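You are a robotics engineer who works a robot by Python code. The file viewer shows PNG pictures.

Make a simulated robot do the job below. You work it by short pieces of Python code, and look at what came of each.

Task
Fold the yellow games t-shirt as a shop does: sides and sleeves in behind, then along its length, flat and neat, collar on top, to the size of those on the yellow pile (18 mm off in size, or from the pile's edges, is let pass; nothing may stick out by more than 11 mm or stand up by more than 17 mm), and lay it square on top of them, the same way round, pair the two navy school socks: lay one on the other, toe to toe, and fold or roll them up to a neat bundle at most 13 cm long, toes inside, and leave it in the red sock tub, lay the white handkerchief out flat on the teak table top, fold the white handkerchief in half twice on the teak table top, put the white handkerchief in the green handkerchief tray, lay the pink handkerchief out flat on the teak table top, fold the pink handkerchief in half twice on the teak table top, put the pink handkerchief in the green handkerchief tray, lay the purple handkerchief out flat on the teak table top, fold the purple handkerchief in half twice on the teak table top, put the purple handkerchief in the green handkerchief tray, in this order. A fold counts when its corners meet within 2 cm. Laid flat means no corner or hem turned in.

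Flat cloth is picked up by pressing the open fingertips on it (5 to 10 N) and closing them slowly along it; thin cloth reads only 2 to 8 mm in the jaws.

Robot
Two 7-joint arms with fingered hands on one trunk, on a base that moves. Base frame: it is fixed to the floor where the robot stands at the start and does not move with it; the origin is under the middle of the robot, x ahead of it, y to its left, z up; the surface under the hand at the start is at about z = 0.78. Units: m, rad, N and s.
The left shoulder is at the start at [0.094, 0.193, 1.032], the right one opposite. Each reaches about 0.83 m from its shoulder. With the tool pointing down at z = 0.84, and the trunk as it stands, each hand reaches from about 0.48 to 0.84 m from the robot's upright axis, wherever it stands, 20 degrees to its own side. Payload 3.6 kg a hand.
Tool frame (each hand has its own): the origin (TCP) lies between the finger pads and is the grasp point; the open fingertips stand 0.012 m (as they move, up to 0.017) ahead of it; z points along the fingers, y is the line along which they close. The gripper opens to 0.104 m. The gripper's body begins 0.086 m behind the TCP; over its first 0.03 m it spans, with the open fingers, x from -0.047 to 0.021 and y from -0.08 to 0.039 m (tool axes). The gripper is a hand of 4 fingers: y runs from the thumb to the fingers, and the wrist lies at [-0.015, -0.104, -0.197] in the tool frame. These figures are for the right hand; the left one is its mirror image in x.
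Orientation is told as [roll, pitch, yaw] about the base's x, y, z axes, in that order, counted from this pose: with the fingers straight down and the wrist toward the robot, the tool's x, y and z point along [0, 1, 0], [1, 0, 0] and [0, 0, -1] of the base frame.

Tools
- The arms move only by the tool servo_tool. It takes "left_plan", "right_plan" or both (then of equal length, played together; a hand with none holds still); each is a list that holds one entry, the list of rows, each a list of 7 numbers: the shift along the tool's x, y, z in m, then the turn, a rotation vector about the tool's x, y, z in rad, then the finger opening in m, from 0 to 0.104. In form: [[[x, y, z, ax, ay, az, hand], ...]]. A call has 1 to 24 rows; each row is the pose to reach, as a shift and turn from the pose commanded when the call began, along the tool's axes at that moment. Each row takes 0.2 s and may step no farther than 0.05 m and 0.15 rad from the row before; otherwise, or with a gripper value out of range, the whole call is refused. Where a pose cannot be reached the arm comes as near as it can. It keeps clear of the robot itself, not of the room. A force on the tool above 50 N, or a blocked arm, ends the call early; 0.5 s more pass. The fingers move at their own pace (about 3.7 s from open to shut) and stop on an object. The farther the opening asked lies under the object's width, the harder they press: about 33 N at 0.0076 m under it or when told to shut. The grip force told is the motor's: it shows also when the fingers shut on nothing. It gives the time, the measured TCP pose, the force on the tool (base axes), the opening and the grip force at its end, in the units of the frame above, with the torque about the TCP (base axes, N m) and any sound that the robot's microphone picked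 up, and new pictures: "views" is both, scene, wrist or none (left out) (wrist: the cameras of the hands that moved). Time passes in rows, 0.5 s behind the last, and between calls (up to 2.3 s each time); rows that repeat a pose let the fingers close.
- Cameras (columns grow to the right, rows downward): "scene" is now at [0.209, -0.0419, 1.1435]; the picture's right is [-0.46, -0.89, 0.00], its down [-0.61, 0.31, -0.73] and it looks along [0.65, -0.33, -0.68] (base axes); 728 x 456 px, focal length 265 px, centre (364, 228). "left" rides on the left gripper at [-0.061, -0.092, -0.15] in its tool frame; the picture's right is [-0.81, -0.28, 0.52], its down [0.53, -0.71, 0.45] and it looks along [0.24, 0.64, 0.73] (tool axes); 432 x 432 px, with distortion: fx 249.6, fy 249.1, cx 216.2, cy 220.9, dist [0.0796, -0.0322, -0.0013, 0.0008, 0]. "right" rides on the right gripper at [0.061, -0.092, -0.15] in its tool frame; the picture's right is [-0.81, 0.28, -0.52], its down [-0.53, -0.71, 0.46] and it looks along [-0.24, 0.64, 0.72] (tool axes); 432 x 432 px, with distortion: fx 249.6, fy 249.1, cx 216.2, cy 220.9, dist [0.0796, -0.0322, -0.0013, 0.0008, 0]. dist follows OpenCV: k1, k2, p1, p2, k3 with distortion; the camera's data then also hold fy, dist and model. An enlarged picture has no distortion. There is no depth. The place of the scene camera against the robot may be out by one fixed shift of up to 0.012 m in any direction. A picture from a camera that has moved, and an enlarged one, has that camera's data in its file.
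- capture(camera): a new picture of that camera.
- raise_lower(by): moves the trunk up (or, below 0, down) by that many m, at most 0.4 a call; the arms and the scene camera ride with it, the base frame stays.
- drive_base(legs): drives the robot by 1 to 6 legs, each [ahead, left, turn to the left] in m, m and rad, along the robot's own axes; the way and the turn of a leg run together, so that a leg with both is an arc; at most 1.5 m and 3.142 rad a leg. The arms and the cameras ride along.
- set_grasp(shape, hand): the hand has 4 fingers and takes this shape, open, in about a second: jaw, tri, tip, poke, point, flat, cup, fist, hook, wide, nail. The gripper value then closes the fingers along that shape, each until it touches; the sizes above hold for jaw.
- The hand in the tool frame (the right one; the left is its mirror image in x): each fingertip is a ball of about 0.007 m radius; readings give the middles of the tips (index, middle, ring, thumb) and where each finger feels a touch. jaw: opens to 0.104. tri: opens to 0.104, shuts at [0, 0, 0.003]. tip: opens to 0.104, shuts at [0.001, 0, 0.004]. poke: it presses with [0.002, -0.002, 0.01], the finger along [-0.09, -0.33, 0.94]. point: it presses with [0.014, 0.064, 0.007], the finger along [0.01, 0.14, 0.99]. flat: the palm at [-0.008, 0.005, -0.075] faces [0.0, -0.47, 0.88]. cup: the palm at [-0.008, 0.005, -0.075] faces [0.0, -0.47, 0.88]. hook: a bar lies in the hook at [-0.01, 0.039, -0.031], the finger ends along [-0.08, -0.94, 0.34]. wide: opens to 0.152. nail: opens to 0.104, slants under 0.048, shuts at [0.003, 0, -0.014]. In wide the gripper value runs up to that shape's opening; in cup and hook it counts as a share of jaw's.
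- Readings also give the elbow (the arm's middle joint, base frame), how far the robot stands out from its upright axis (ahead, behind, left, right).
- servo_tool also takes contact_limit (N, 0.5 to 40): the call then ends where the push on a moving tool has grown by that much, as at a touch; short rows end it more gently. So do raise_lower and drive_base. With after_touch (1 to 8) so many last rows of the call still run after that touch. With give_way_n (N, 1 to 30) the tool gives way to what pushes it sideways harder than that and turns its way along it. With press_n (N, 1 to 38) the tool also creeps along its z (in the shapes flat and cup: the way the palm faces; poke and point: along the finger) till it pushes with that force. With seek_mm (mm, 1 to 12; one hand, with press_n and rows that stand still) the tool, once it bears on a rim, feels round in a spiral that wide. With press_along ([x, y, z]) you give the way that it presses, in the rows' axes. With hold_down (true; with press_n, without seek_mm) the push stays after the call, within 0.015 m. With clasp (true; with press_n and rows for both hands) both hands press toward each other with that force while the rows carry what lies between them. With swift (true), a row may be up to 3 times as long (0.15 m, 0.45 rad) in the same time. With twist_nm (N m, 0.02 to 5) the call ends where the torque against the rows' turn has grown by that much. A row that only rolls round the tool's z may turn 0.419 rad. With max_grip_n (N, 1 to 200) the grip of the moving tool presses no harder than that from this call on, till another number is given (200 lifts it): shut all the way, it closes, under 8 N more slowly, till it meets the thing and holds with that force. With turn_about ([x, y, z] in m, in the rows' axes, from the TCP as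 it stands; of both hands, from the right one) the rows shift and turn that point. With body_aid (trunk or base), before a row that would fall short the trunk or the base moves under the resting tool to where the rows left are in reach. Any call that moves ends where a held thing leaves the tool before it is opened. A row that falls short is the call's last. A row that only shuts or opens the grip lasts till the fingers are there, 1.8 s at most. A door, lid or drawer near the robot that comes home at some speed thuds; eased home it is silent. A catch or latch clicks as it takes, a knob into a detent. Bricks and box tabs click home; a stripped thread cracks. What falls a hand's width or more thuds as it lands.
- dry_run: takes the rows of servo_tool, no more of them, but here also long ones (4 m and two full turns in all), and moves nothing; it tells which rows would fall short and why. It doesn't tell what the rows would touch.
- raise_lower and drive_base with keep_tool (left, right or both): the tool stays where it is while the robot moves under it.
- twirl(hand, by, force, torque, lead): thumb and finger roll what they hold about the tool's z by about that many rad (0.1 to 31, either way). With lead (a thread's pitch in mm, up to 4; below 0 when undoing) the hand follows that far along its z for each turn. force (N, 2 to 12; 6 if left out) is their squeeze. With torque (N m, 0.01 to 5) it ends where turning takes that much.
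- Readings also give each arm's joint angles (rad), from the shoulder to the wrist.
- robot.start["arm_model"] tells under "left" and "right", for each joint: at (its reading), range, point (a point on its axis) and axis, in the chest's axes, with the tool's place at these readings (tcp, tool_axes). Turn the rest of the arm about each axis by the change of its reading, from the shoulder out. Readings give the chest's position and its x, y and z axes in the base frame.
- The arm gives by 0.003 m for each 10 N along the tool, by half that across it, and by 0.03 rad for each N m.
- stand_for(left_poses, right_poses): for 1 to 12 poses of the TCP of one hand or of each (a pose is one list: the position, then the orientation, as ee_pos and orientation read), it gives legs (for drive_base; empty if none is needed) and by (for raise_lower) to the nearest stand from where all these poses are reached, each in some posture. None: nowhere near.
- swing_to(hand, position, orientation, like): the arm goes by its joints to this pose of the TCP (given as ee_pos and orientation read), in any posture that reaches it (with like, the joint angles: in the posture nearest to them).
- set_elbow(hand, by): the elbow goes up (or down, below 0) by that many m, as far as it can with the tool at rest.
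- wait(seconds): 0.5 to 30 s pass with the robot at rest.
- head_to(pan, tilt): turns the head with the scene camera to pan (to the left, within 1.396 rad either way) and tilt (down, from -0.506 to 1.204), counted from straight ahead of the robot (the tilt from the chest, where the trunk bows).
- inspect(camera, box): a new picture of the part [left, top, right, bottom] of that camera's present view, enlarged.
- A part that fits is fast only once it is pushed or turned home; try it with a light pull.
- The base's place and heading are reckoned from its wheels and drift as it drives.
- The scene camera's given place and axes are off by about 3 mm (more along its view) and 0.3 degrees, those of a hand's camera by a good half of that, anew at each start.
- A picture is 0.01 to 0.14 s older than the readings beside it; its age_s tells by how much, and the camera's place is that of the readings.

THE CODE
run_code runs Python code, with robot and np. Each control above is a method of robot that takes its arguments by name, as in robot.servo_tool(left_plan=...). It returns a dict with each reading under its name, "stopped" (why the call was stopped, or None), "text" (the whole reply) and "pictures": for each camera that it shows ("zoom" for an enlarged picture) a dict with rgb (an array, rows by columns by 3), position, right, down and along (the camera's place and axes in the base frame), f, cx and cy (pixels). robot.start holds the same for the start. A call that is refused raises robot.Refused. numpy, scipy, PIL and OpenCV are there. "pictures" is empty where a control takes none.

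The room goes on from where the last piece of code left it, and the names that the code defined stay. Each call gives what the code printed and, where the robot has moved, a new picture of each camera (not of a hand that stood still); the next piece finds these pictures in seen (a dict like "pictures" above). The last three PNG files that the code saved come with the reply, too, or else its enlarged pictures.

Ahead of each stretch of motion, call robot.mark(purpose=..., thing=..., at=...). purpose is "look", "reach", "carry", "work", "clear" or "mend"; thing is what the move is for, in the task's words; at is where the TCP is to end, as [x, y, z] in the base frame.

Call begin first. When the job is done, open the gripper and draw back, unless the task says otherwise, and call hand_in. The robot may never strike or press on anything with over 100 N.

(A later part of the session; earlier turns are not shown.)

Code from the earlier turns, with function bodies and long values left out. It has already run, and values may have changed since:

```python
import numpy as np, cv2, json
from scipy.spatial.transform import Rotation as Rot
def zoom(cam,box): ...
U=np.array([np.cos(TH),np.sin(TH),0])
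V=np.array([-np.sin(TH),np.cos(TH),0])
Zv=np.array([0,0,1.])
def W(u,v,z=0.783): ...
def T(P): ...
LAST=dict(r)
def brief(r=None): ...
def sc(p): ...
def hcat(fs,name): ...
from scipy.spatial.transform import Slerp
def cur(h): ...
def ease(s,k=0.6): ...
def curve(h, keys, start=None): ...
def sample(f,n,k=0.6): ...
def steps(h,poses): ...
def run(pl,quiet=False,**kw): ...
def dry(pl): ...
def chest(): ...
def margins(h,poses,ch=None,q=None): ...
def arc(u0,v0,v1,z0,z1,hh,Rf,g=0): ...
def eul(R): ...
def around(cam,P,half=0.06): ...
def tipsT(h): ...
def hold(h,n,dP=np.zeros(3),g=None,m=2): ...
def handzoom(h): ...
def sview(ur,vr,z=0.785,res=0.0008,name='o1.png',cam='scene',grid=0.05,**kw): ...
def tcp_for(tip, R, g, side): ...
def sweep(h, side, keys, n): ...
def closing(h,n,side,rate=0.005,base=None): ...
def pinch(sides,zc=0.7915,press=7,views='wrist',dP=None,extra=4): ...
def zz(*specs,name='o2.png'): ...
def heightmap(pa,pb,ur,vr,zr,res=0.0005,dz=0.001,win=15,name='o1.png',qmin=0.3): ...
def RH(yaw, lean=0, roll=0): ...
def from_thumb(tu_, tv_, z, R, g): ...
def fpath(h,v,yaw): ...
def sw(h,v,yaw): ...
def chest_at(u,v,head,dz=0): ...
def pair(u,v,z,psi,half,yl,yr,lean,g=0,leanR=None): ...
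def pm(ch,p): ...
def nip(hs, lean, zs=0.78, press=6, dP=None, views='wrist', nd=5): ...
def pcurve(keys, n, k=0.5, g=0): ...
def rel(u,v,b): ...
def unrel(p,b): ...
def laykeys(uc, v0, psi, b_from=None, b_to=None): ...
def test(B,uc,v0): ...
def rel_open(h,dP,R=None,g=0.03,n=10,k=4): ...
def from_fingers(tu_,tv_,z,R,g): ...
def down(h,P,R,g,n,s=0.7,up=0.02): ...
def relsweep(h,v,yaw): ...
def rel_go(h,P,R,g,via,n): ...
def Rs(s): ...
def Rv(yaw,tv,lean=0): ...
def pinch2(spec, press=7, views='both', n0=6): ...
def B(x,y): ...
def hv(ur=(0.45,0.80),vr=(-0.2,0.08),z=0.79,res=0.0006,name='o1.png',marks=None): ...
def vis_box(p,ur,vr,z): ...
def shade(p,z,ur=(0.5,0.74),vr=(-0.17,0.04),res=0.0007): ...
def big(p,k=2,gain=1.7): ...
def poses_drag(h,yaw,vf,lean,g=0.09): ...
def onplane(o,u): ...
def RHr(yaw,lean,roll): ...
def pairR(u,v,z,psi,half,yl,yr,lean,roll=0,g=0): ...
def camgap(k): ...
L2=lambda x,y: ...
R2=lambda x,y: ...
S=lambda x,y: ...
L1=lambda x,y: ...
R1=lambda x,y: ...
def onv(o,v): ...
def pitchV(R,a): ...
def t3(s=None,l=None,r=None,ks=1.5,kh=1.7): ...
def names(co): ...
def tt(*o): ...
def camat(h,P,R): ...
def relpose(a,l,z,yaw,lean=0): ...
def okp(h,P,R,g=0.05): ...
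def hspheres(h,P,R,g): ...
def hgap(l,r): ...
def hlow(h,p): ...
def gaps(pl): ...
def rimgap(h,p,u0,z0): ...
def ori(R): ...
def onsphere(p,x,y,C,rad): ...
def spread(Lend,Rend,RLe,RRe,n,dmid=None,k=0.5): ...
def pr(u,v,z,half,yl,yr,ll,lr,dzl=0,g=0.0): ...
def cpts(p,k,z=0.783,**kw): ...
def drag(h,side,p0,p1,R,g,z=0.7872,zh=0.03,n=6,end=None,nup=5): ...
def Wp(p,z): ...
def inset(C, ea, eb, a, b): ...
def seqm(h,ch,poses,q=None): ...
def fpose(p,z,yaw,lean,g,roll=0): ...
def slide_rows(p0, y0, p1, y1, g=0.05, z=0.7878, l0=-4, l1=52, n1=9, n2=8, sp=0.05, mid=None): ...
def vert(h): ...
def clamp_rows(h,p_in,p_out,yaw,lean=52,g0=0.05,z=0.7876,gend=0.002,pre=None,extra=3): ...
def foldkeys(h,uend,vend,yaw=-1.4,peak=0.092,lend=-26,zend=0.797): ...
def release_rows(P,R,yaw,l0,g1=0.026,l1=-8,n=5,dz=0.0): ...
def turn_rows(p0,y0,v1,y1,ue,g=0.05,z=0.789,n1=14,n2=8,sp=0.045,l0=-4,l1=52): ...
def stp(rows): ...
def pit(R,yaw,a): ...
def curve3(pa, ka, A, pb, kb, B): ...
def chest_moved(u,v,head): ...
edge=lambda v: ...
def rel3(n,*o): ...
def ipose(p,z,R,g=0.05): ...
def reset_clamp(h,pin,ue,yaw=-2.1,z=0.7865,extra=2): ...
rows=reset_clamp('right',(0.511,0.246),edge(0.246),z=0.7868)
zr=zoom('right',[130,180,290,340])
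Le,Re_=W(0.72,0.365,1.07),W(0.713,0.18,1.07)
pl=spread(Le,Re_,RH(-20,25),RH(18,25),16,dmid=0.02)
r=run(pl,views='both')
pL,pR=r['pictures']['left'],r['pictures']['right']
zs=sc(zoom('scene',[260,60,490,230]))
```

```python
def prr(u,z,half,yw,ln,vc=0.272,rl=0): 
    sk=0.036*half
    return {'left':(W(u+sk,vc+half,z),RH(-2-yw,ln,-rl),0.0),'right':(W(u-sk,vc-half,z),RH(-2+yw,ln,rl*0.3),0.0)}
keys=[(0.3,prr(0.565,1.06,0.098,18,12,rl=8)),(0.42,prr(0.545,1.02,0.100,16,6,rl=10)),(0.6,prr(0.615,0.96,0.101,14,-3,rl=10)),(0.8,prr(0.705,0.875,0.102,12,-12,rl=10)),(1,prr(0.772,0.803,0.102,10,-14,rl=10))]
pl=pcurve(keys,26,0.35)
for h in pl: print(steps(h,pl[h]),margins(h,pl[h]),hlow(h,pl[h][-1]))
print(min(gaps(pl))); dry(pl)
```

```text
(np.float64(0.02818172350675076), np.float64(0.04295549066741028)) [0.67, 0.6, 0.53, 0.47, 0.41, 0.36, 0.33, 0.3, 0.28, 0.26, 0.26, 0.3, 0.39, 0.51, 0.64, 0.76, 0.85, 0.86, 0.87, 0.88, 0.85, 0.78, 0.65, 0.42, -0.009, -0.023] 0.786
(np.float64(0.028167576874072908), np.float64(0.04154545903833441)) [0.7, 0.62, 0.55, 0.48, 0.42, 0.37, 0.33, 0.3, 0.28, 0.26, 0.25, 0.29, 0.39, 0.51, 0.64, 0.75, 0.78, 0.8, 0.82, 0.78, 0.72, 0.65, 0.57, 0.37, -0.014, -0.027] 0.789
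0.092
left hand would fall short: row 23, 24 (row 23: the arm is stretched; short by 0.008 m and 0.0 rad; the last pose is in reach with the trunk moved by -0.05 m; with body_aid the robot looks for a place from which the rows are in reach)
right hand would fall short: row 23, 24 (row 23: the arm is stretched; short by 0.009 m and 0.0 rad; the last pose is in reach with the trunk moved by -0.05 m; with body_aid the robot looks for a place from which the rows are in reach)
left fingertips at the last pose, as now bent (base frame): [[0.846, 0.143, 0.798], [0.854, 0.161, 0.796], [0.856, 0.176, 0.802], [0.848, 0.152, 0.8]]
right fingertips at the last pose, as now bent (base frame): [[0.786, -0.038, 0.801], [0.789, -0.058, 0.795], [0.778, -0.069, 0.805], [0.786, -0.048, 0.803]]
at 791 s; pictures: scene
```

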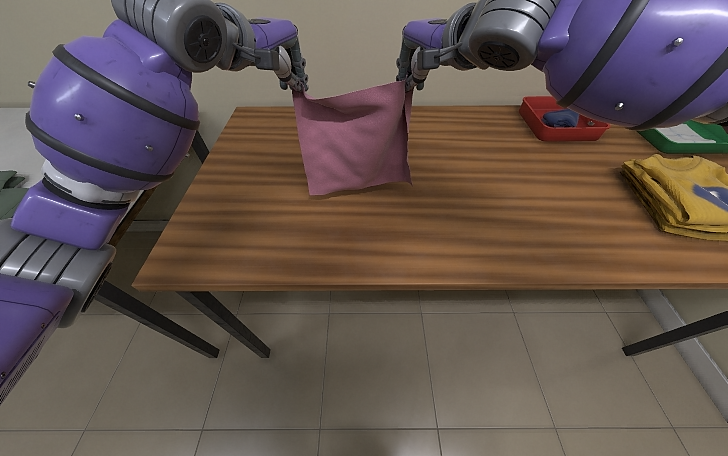

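```python
keys=[(0.3,prr(0.55,1.06,0.098,18,12,rl=8)),(0.42,prr(0.525,1.02,0.100,16,6,rl=10)),(0.6,prr(0.595,0.96,0.101,14,-3,rl=10)),(0.8,prr(0.685,0.875,0.102,12,-12,rl=10)),(1,prr(0.75,0.801,0.102,10,-15,rl=10))]
pl=pcurve(keys,24,0.35)
for h in pl: print(steps(h,pl[h]),min(margins(h,pl[h])))
t=dry(pl)['text']
if t.startswith('every'):
    robot.mark(purpose='work',thing='pink handkerchief',at=[float(x) for x in pl['right'][-1][0]])
    r=run(pl,views='wrist'); pL,pR=r['pictures']['left'],r['pictures']['right']
    big(pL,2,1.2).save('a.png'); big(pR,2,1.2).save('b.png'); hcat(['a.png','b.png'],'o2.png')
    sview((0.46,0.84),(0.08,0.46),z=0.782,res=0.0005,name='o1.png',grid=0.02)
```

```text
(np.float64(0.030690953350417927), np.float64(0.04636334529975843)) 0.18
(np.float64(0.030675784384740758), np.float64(0.044841449442285984)) 0.16
every row is in reach
left fingertips at the last pose, as now bent (base frame): [[0.825, 0.149, 0.796], [0.833, 0.167, 0.794], [0.835, 0.182, 0.8], [0.827, 0.158, 0.798]]
right fingertips at the last pose, as now bent (base frame): [[0.765, -0.032, 0.799], [0.768, -0.052, 0.793], [0.757, -0.063, 0.803], [0.764, -0.042, 0.801]]
t 797.6 stopped None
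  left T [0.7527 0.3731 0.8002] ori [-10.1  15.3 -12.5] F [-0.8, -2.5, 0.3] open 0.0 grip 32.9 q [1.695, 0.058, -0.684, 0.237, 0.866, -1.031, -0.08]
  right T [0.7446 0.1694 0.8006] ori [ 2.7 15.1  7.9] F [0.2, 2.0, 0.0] open 0.0 grip 33.6 q [1.778, -0.054, -1.454, 0.176, 1.41, -0.941, 0.075]
  > left joints allow a turn about the tool's z of: [0.0, -0.524]
  > right joints allow a turn about the tool's z of: [0.175, 0.0]
  err left [-0.001  -0.0009 -0.0008] 0.01
  err right [-0.0017 -0.0006 -0.0004] 0.005
at 798 s; pictures: scene, right, left, o2.png, o1.png
```

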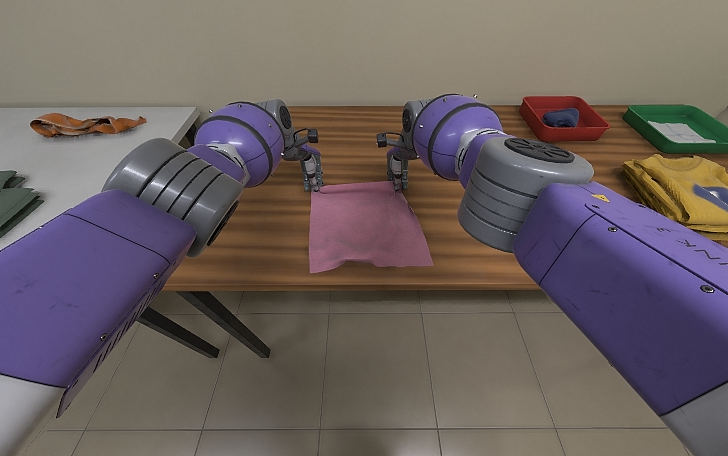

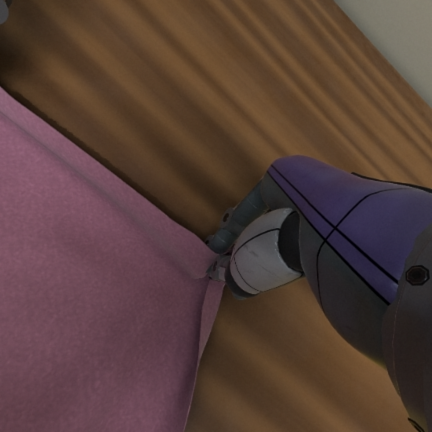

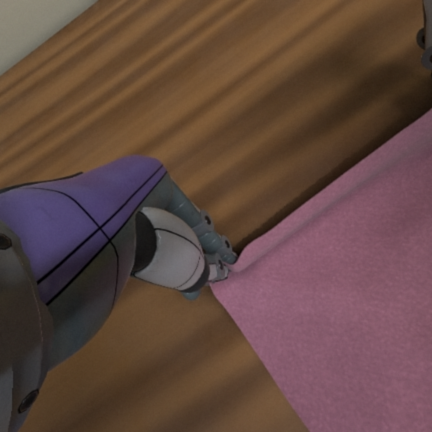

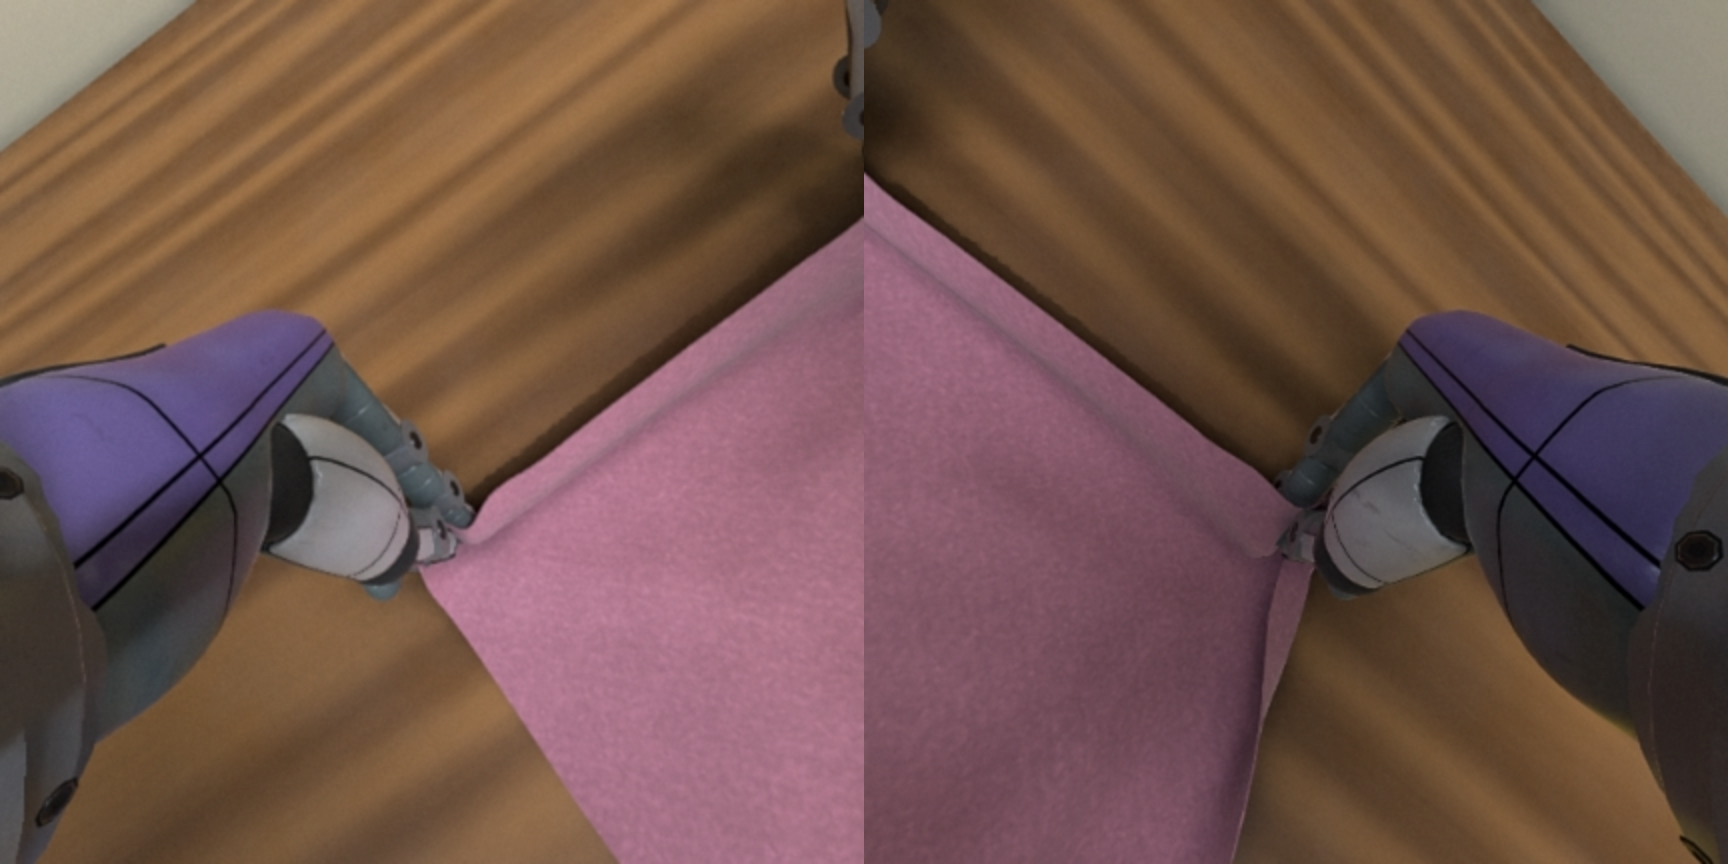

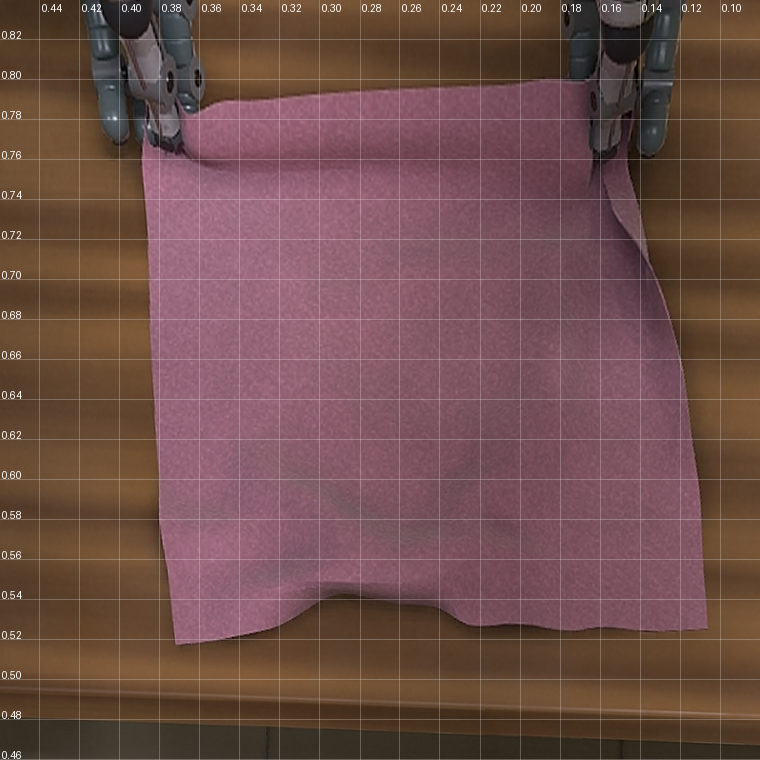

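```python
pl={}
for h,sw_,pk in(('left',(0.016,0.010),(0.60,0.385)),('right',(0.016,-0.032),(0.59,0.115))):
    P,R=cur(h); th=P+R@np.array([0,-0.007,0.0035]); print(h,np.round(T(th),4)); Rn=RH(-2+(6 if h=='right' else -6),3); sl=Slerp([0,1],Rot.from_matrix([R,Rn])); d=U*sw_[0]+V*sw_[1]
    rows=[]
    for i,(g,k,fw,dz) in enumerate([(0.0126,0.2,0,0),(0.0126,0.45,0,-0.001),(0.017,0.7,0,-0.002),(0.022,0.9,0.05,-0.003),(0.027,1,0.25,-0.004),(0.03,1,0.5,-0.004),(0.03,1,0.78,-0.003),(0.03,1,1,0.002),(0.033,1,1.05,0.018),(0.037,1,0.9,0.04)]):
        Rk=sl(k).as_matrix(); ge=min(g,0.0055*(i+1)); rows.append((tcp_for(th+d*fw+Zv*dz,Rk,ge,-1),Rk,g))
    rows+=sample(curve(h,[(0.5,W(0.69,T(rows[-1][0])[1],0.875),RH(-2,0),0.045),(1,W(*pk,0.875),RH(-2,-4),0.05)],start=rows[-1]),7,0.3)
    pl[h]=rows; print(margins(h,rows),steps(h,rows),min(hlow(h,p) for p in rows))
t=dry(pl)['text']
if t.startswith('every'):
    robot.mark(purpose='clear',thing='pink handkerchief',at=[float(x) for x in pl['right'][-1][0]])
    r=run(pl,views='wrist'); hv((0.46,0.84),(0.08,0.44),z=0.782,res=0.0007)
```

```text
left [0.7451 0.3741 0.7987]
[0.55, 0.64, 0.69, 0.71, 0.72, 0.71, 0.7, 0.7, 0.71, 0.73, 0.8, 0.84, 0.74, 0.68, 0.64, 0.62, 0.59] (np.float64(0.031107768677460363), np.float64(0.09216008938477098)) 0.783
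right [0.737  0.1685 0.799 ]
[-1.512, -1.524, -1.595, -1.659, -1.692, -1.701, -1.696, -1.683, -1.657, -1.629, -1.602, -1.571, -1.542, -1.52, -1.493, -1.451, -1.413] (np.float64(0.032008569321369), np.float64(0.08124422347042619)) 0.786
every row is in reach
left fingertips at the last pose, as now bent (base frame): [[0.683, 0.201, 0.87], [0.688, 0.22, 0.87], [0.686, 0.235, 0.878], [0.684, 0.21, 0.874]]
right fingertips at the last pose, as now bent (base frame): [[0.603, -0.043, 0.873], [0.604, -0.064, 0.869], [0.589, -0.072, 0.878], [0.601, -0.054, 0.875]]
t 801.5 stopped None
  left T [0.5997 0.3842 0.8748] ori [-0.1  3.6 -1.6] F [0.1, -0.1, 0.1] open 0.0491 grip 0.1 q [1.196, 0.59, -0.771, 1.927, 0.506, -1.588, 0.836]
  right T [0.5913 0.1147 0.8757] ori [ 0.2  3.7 -2.3] F [-0.6, -0.6, -0.4] open 0.0493 grip 0.0 q [1.941, 0.801, -1.737, 1.922, 0.834, -1.166, 1.325]
  > left joints allow a turn about the tool's z of: [3.491, -0.698]
  > right joints allow a turn about the tool's z of: [2.269, -3.316]
  err left [-0.0003 -0.0008 -0.0002] 0.01
  err right [ 0.0013 -0.0003  0.0007] 0.008
at 801 s; pictures: scene, right, left, o1.png
```

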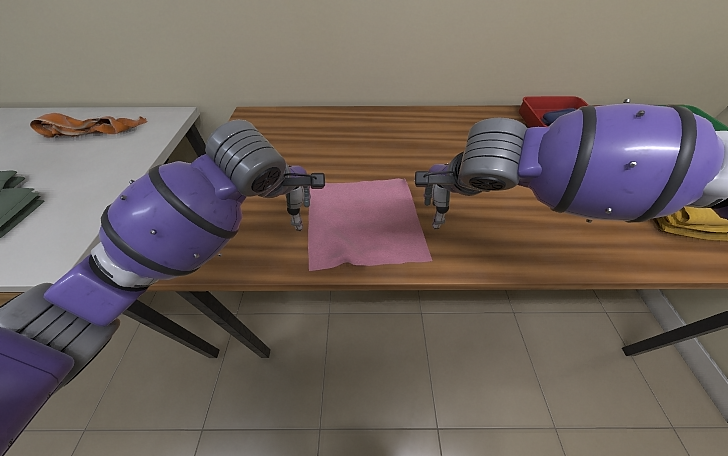

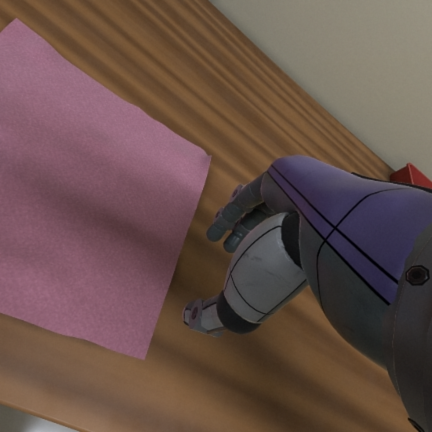

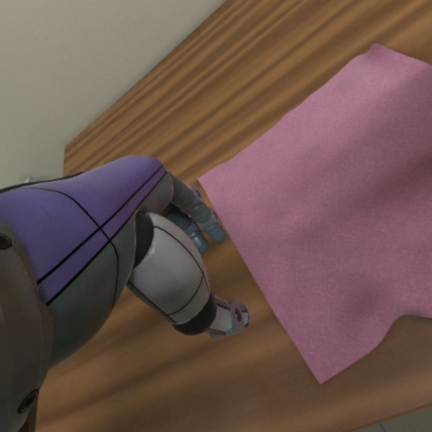

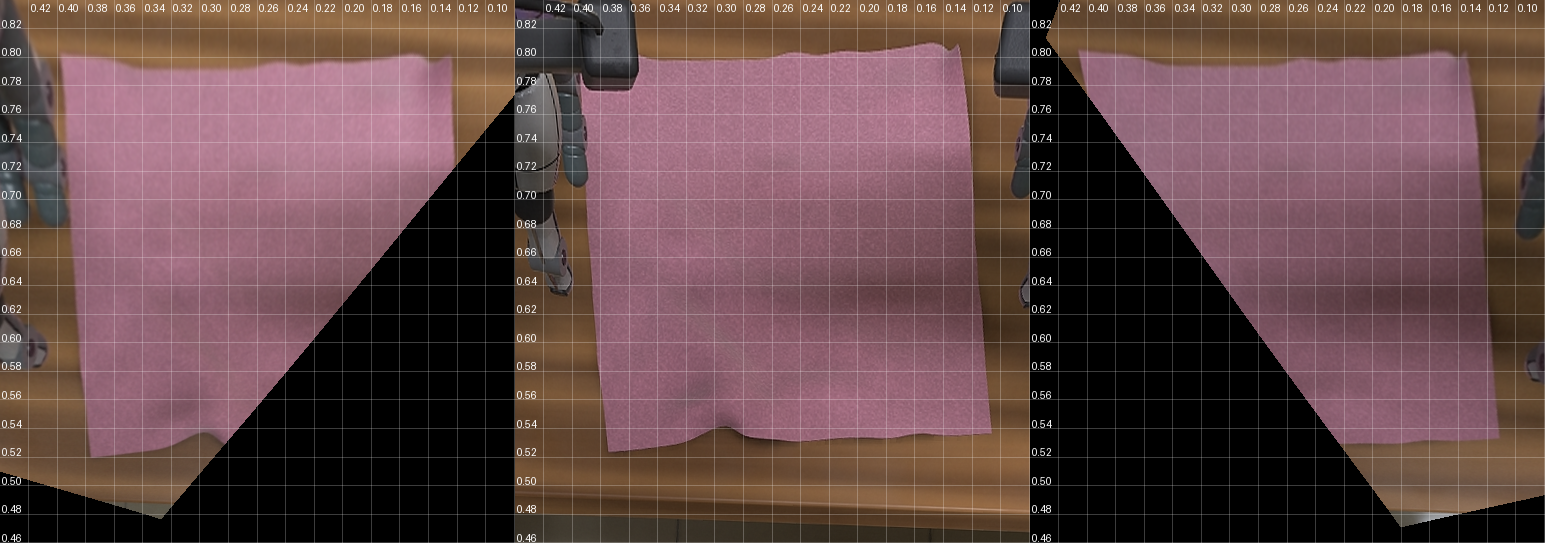

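```python
NL,NR,FL,FR=[np.array(x) for x in[(0.5195,0.3755),(0.532,0.110),(0.799,0.397),(0.801,0.128)]]
pl0=inset(NL,FL,NR,0.024,0.027); pr0=inset(NR,FR,NL,0.024,0.027); sep=np.linalg.norm(pl0-pr0)+0.009; print(pl0,pr0,sep); vc=0.252
pl1=np.array([edge(vc+sep/2)+0.018,vc+sep/2]); pr1=np.array([edge(vc-sep/2)+0.018,vc-sep/2])
fA={}; B_={}
for h,p0,p1 in(('left',pl0,pl1),('right',pr0,pr1)):
    a=fpose(p0,0.7878,3,-3,0.05)
    fA[h]=sample(curve(h,[(0.65,a[0]+Zv*0.025,a[1],0.05),(1,*a)]),6,0.5)
    rows=[]
    for i in range(1,11):
        k=ease(min(1,i/6),0.5); kl=ease(np.clip((i-2)/8,0,1),0.2); rows.append(fpose(p0+(p1-p0)*k,0.7876,3-5.1*k,-3+55*kl,0.05))
    B_[h]=rows
    print(h,margins(h,fA[h][-1:]+rows),[rimgap(h,p,edge(p1[1]),0.78) for p in rows],stp(rows))
    print([np.round(T(p[0]+p[1]@[0,-0.032,0.003])[[0,2]]-[edge(p1[1]),0.78],3).tolist() for p in rows])
print(gaps(B_))
```

```text
[0.54469909 0.35037059] [0.55467667 0.13857249] 0.22103298708275096
left [0.42, 0.4, 0.38, 0.32, 0.27, 0.26, 0.29, 0.36, 0.44, 0.53, 0.63] [0.01, 0.015, 0.02, 0.022, 0.015, 0.011, 0.011, 0.011, 0.011, 0.011] (np.float64(0.009127537663507913), np.float64(0.13313423118709597))
[[-0.014, 0.011], [-0.02, 0.011], [-0.028, 0.005], [-0.035, -0.003], [-0.039, -0.011], [-0.04, -0.018], [-0.036, -0.026], [-0.032, -0.033], [-0.027, -0.038], [-0.022, -0.043]]
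right [0.46, 0.43, 0.4, 0.33, 0.27, 0.26, 0.28, 0.35, 0.43, 0.53, 0.62] [0.004, 0.006, 0.011, 0.022, 0.017, 0.011, 0.011, 0.01, 0.01, 0.01] (np.float64(0.012171522877692256), np.float64(0.13313423118709597))
[[0.002, 0.011], [-0.008, 0.011], [-0.019, 0.005], [-0.029, -0.003], [-0.037, -0.011], [-0.04, -0.018], [-0.036, -0.026], [-0.032, -0.033], [-0.027, -0.038], [-0.022, -0.043]]
[0.047, 0.049, 0.05, 0.052, 0.054, 0.055, 0.055, 0.055, 0.055, 0.055]
at 801 s; pictures: none, as the robot has not moved
```

```python
robot.mark(purpose='work',thing='pink handkerchief',at=[float(x) for x in B_['right'][-1][0]])
r=run(fA,quiet=True)
r=run(B_,press_n=4,press_along=vert('right'),quiet=True); print(r['stopped'])
up={h:[fpose(p+[0.002,0],0.795,-2.1,52,0.05),fpose(p+[0.006,0],0.797,-2.1,52,0.05)] for h,p in(('left',pl1),('right',pr1))}
r=run(up,views='wrist'); pL,pR=r['pictures']['left'],r['pictures']['right']
big(pL,2,1.2).save('a.png'); big(pR,2,1.2).save('b.png'); hcat(['a.png','b.png'],'o2.png')
sview((0.44,0.82),(0.08,0.44),z=0.782,res=0.0005,name='o1.png',grid=0.02)
```

```text
None
t 806.6 stopped None
  left T [0.4927 0.3634 0.7736] ori [  0.  -52.   -2.2] F [0.0, 0.0, 0.0] open 0.0502 grip 0.0 q [0.483, 0.656, -1.096, 1.909, -1.382, -1.121, 1.843]
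  right T [0.4842 0.1419 0.7737] ori [  0.4 -51.6  -2.4] F [-0.5, -0.3, -0.4] open 0.0499 grip 0.0 q [1.222, 0.684, -2.03, 1.922, -1.012, -1.688, 2.079]
  > left joints allow a turn about the tool's z of: [4.887, -1.92]
  > right joints allow a turn about the tool's z of: [2.793, -4.887]
  err left [ 0.0007  0.0001 -0.0003] 0.002
  err right [ 0.0001 -0.0004 -0.0002] 0.008
at 807 s; pictures: scene, right, left, o2.png, o1.png
```

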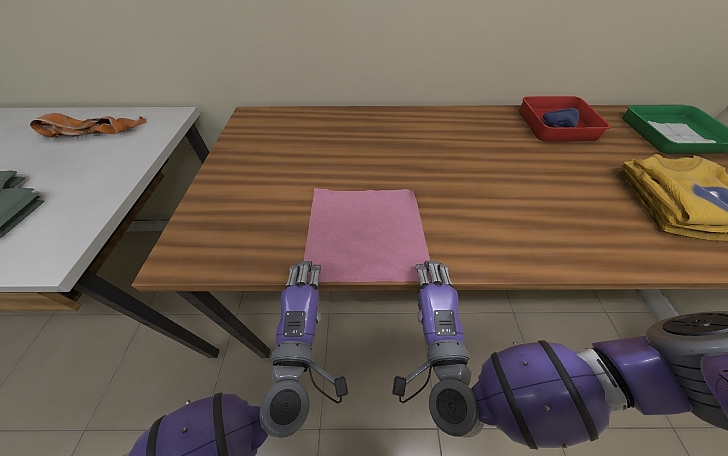

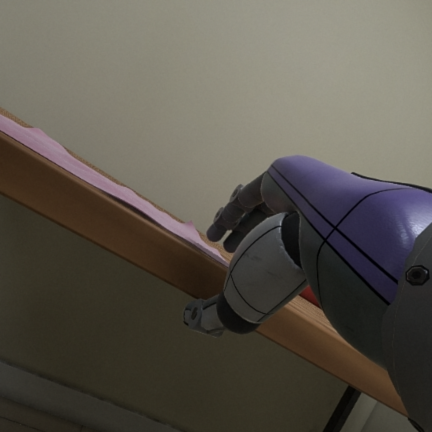

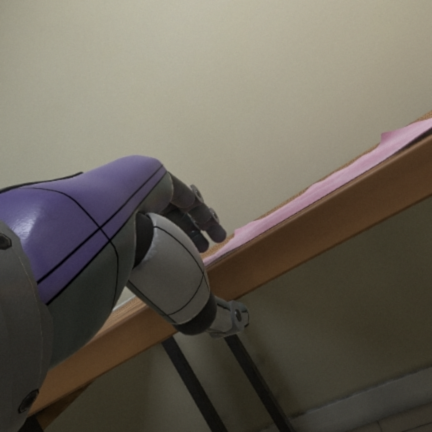

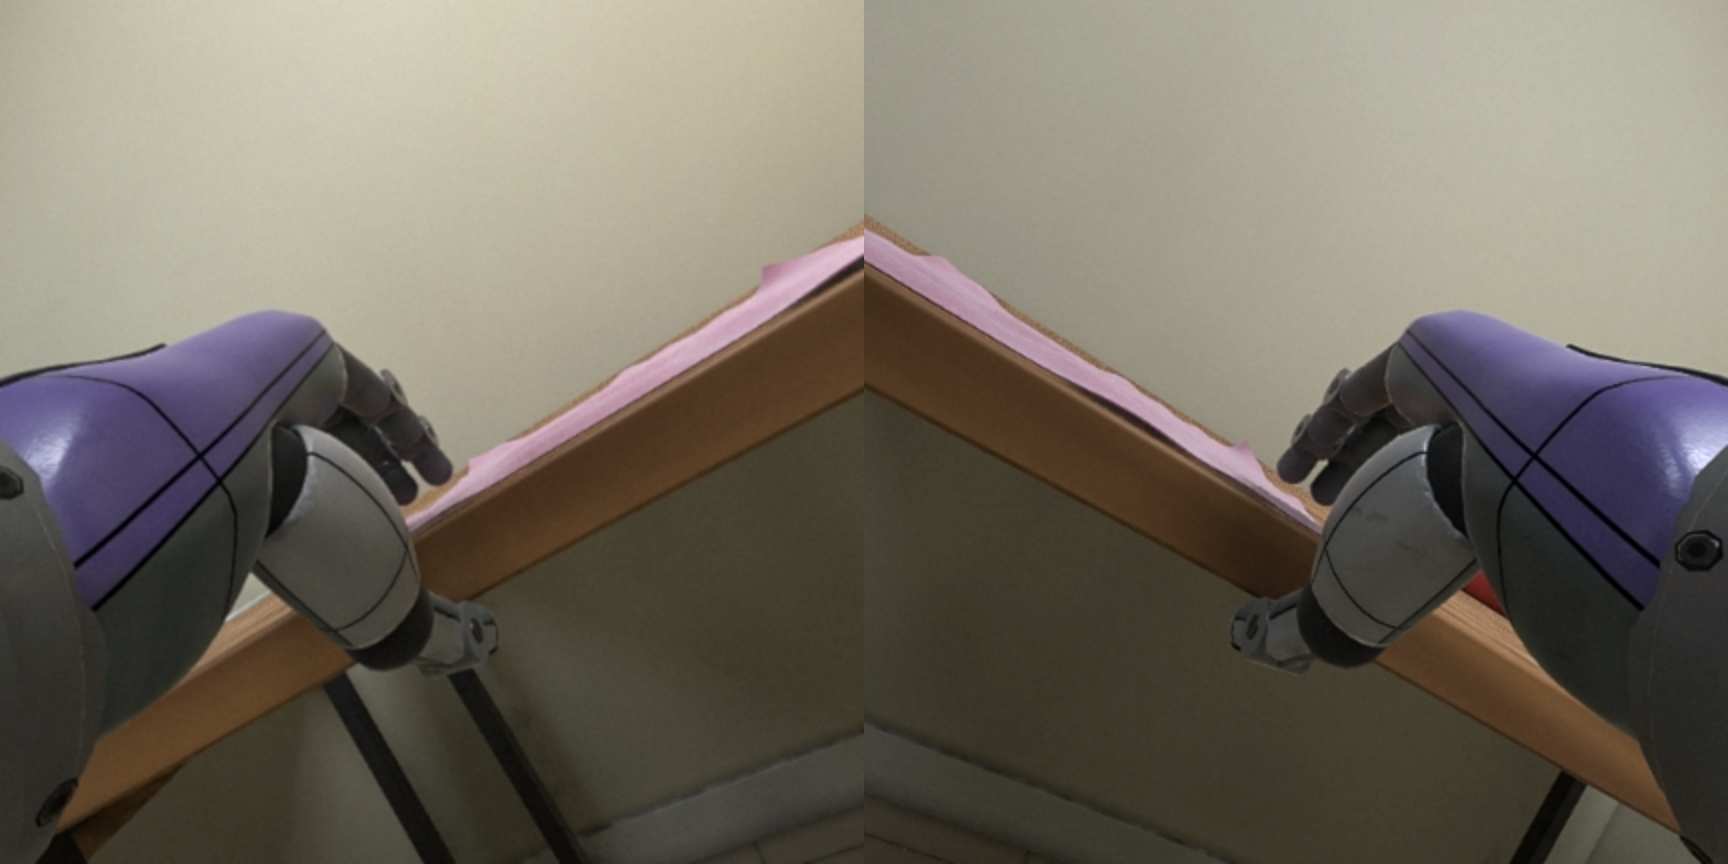

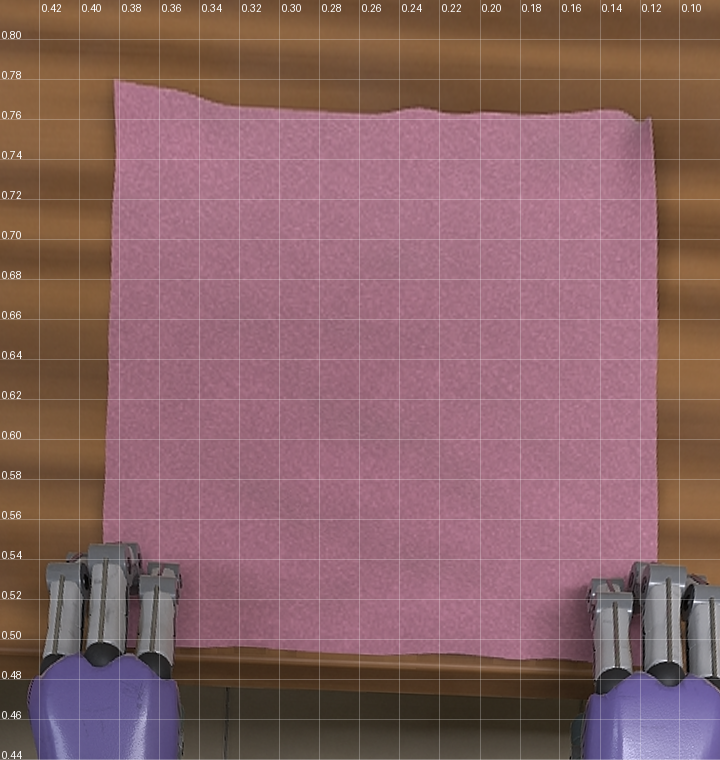

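```python
brief(LAST)
z1=sc(zoom('scene',[395,178,430,200])); z2=sc(zoom('scene',[300,178,335,200])); big(z2,1,1.3).save('a.png'); big(z1,1,1.3).save('b.png'); hcat(['a.png','b.png'],'o1.png')
pL=robot.capture(camera='left')['pictures']['left']; pR=robot.capture(camera='right')['pictures']['right']
print('FR',tt((pL,763/2,266/2),(pR,383/2,442/2)),'FL',tt((pL,468/2,461/2),(pR,80/2,256/2)))
```

```text
t 806.6 stopped None
  left T [0.4927 0.3634 0.7736] ori [  0.  -52.   -2.2] F [0.0, 0.0, 0.0] open 0.0502 grip 0.0 q [0.483, 0.656, -1.096, 1.909, -1.382, -1.121, 1.843]
  right T [0.4842 0.1419 0.7737] ori [  0.4 -51.6  -2.4] F [-0.5, -0.3, -0.4] open 0.0499 grip 0.0 q [1.222, 0.684, -2.03, 1.922, -1.012, -1.688, 2.079]
  > left joints allow a turn about the tool's z of: [4.887, -1.92]
  > right joints allow a turn about the tool's z of: [2.793, -4.887]
FR (array([0.7339, 0.1231, 0.7954]), np.float64(0.0001)) FL (array([0.7625, 0.3833, 0.7911]), np.float64(0.0018))
at 807 s; pictures: o1.png
```

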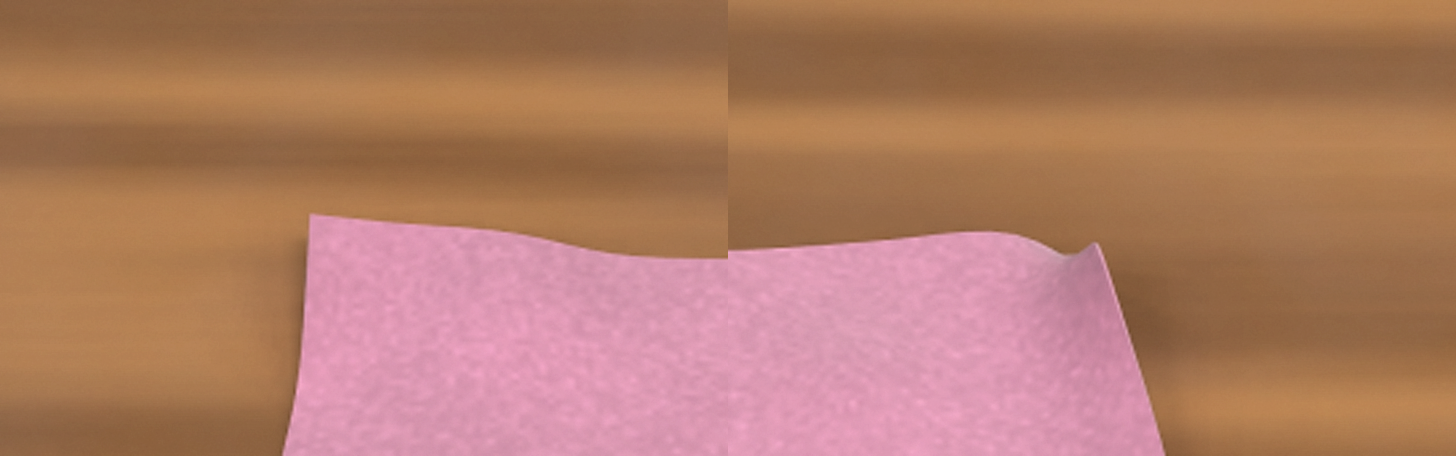

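```python
zr=zoom('right',[165,200,215,250]); zl=zoom('left',[360,105,410,155]); big(zl,2,1.3).save('a.png'); big(zr,2,1.4).save('b.png'); hcat(['a.png','b.png'],'o2.png')
print(tt((z1,1098-728,243),(pL,763/2,266/2),(pR,383/2,442/2)))
cpts(z1,1,0.786,valley=(1066-728,256),hump=(985-728,232),side=(1165-728,456),hem=(0,251))
```

```text
(array([0.7465, 0.1191, 0.7956]), np.float64(0.0015))
{'valley': [0.7542, 0.1217], 'hump': [0.7605, 0.1345], 'side': [0.7076, 0.1127], 'hem': [0.7578, 0.1782]}
at 807 s; pictures: o2.png
```

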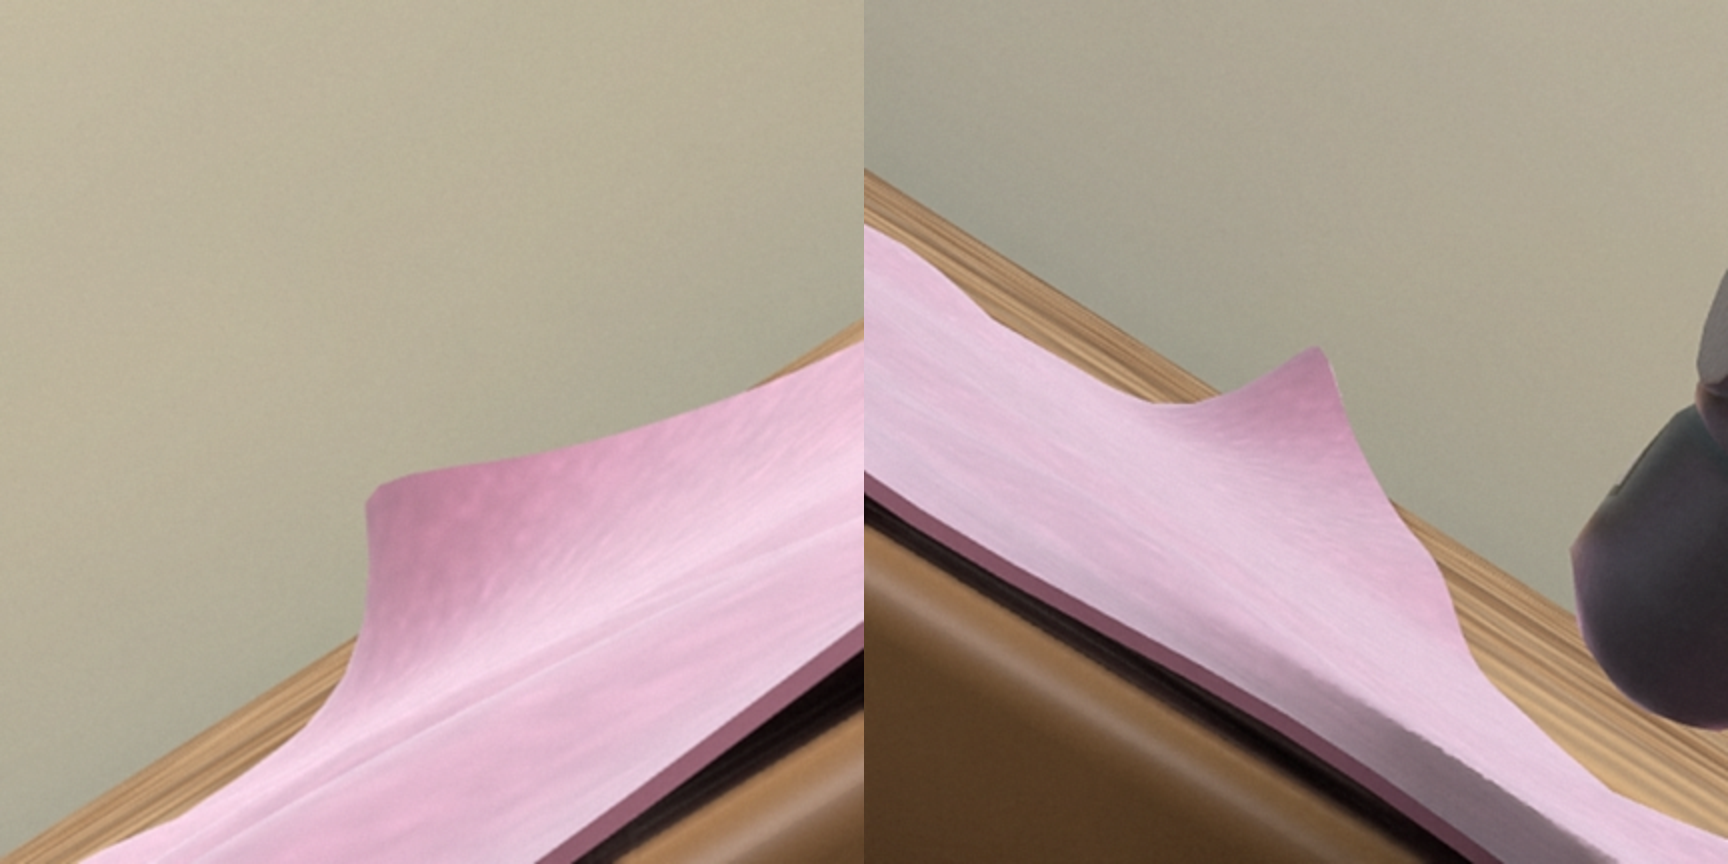

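```python
pl={}
for h,p1 in(('left',pl1),('right',pr1)):
    ue=edge(p1[1]); pin=np.array([ue+0.027,p1[1]]); pout=np.array([ue-0.0015,p1[1]]); z=0.7865
    pre=[fpose(pin,0.7925,-2.1,52,0.05),fpose(pin,z,-2.1,52,0.05),fpose(pin-[0.001,0],z,-2.1,52,0.05),fpose(pin-[0.004,0],z,-2.1,52,0.05)]
    pl[h]=clamp_rows(h,pin-[0.007,0],pout,-2.1,z=z,pre=pre,extra=2)
    print([round(float(T(p[0]+p[1]@[0,-(max(p[2],0.002)+0.014)/2,0.003])[0]-ue),3) for p in pl[h]])
robot.mark(purpose='reach',thing='pink handkerchief',at=[float(x) for x in pl['right'][-1][0]])
r=run(pl,views='wrist')
for h in('left','right'): print(h,np.round(tipsT(h),4).tolist())
big(r['pictures']['left'],2,1.4).save('a.png'); big(r['pictures']['right'],2,1.4).save('b.png'); hcat(['a.png','b.png'],'o2.png')
sview((0.42,0.80),(0.08,0.44),z=0.782,res=0.0005,name='o1.png',grid=0.02)
```

```text
[-0.013, -0.013, -0.014, -0.017, -0.019, -0.019, -0.018, -0.018, -0.017, -0.017, -0.013, -0.013, -0.012, -0.012, -0.012]
[-0.013, -0.013, -0.014, -0.017, -0.019, -0.019, -0.018, -0.018, -0.017, -0.017, -0.013, -0.013, -0.012, -0.012, -0.012]
t 810.1 stopped None
  left T [0.4802 0.362  0.7859] ori [  0.  -52.4  -2.2] F [-1.0, -0.8, 5.9] open 0.0 grip 11.0 q [0.468, 0.677, -1.114, 1.97, -1.384, -1.152, 1.808]
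  right T [0.4723 0.1425 0.7836] ori [ -0.5 -52.3  -1.7] F [-2.0, 1.2, 2.5] open 0.0047 grip 4.8 q [1.201, 0.702, -2.023, 1.969, -1.049, -1.709, 2.033]
  > right_touch: [-, -, -, [-0.0007, 0.0004, 0.0078]]
  > left joints allow a turn about the tool's z of: [4.887, -1.92]
  > right joints allow a turn about the tool's z of: [2.618, -4.887]
  err left [-0.0011 -0.0008  0.0035] 0.008
  err right [-0.0011  0.0007  0.0012] 0.008
left [[0.4883, 0.3547, 0.7879], [0.4881, 0.3736, 0.7873], [0.4834, 0.3895, 0.7873], [0.479, 0.3621, 0.7769]]
right [[0.4873, 0.1487, 0.7972], [0.4812, 0.1316, 0.7867], [0.4757, 0.1139, 0.7899], [0.472, 0.1418, 0.78]]
at 811 s; pictures: scene, right, left, o2.png, o1.png
```

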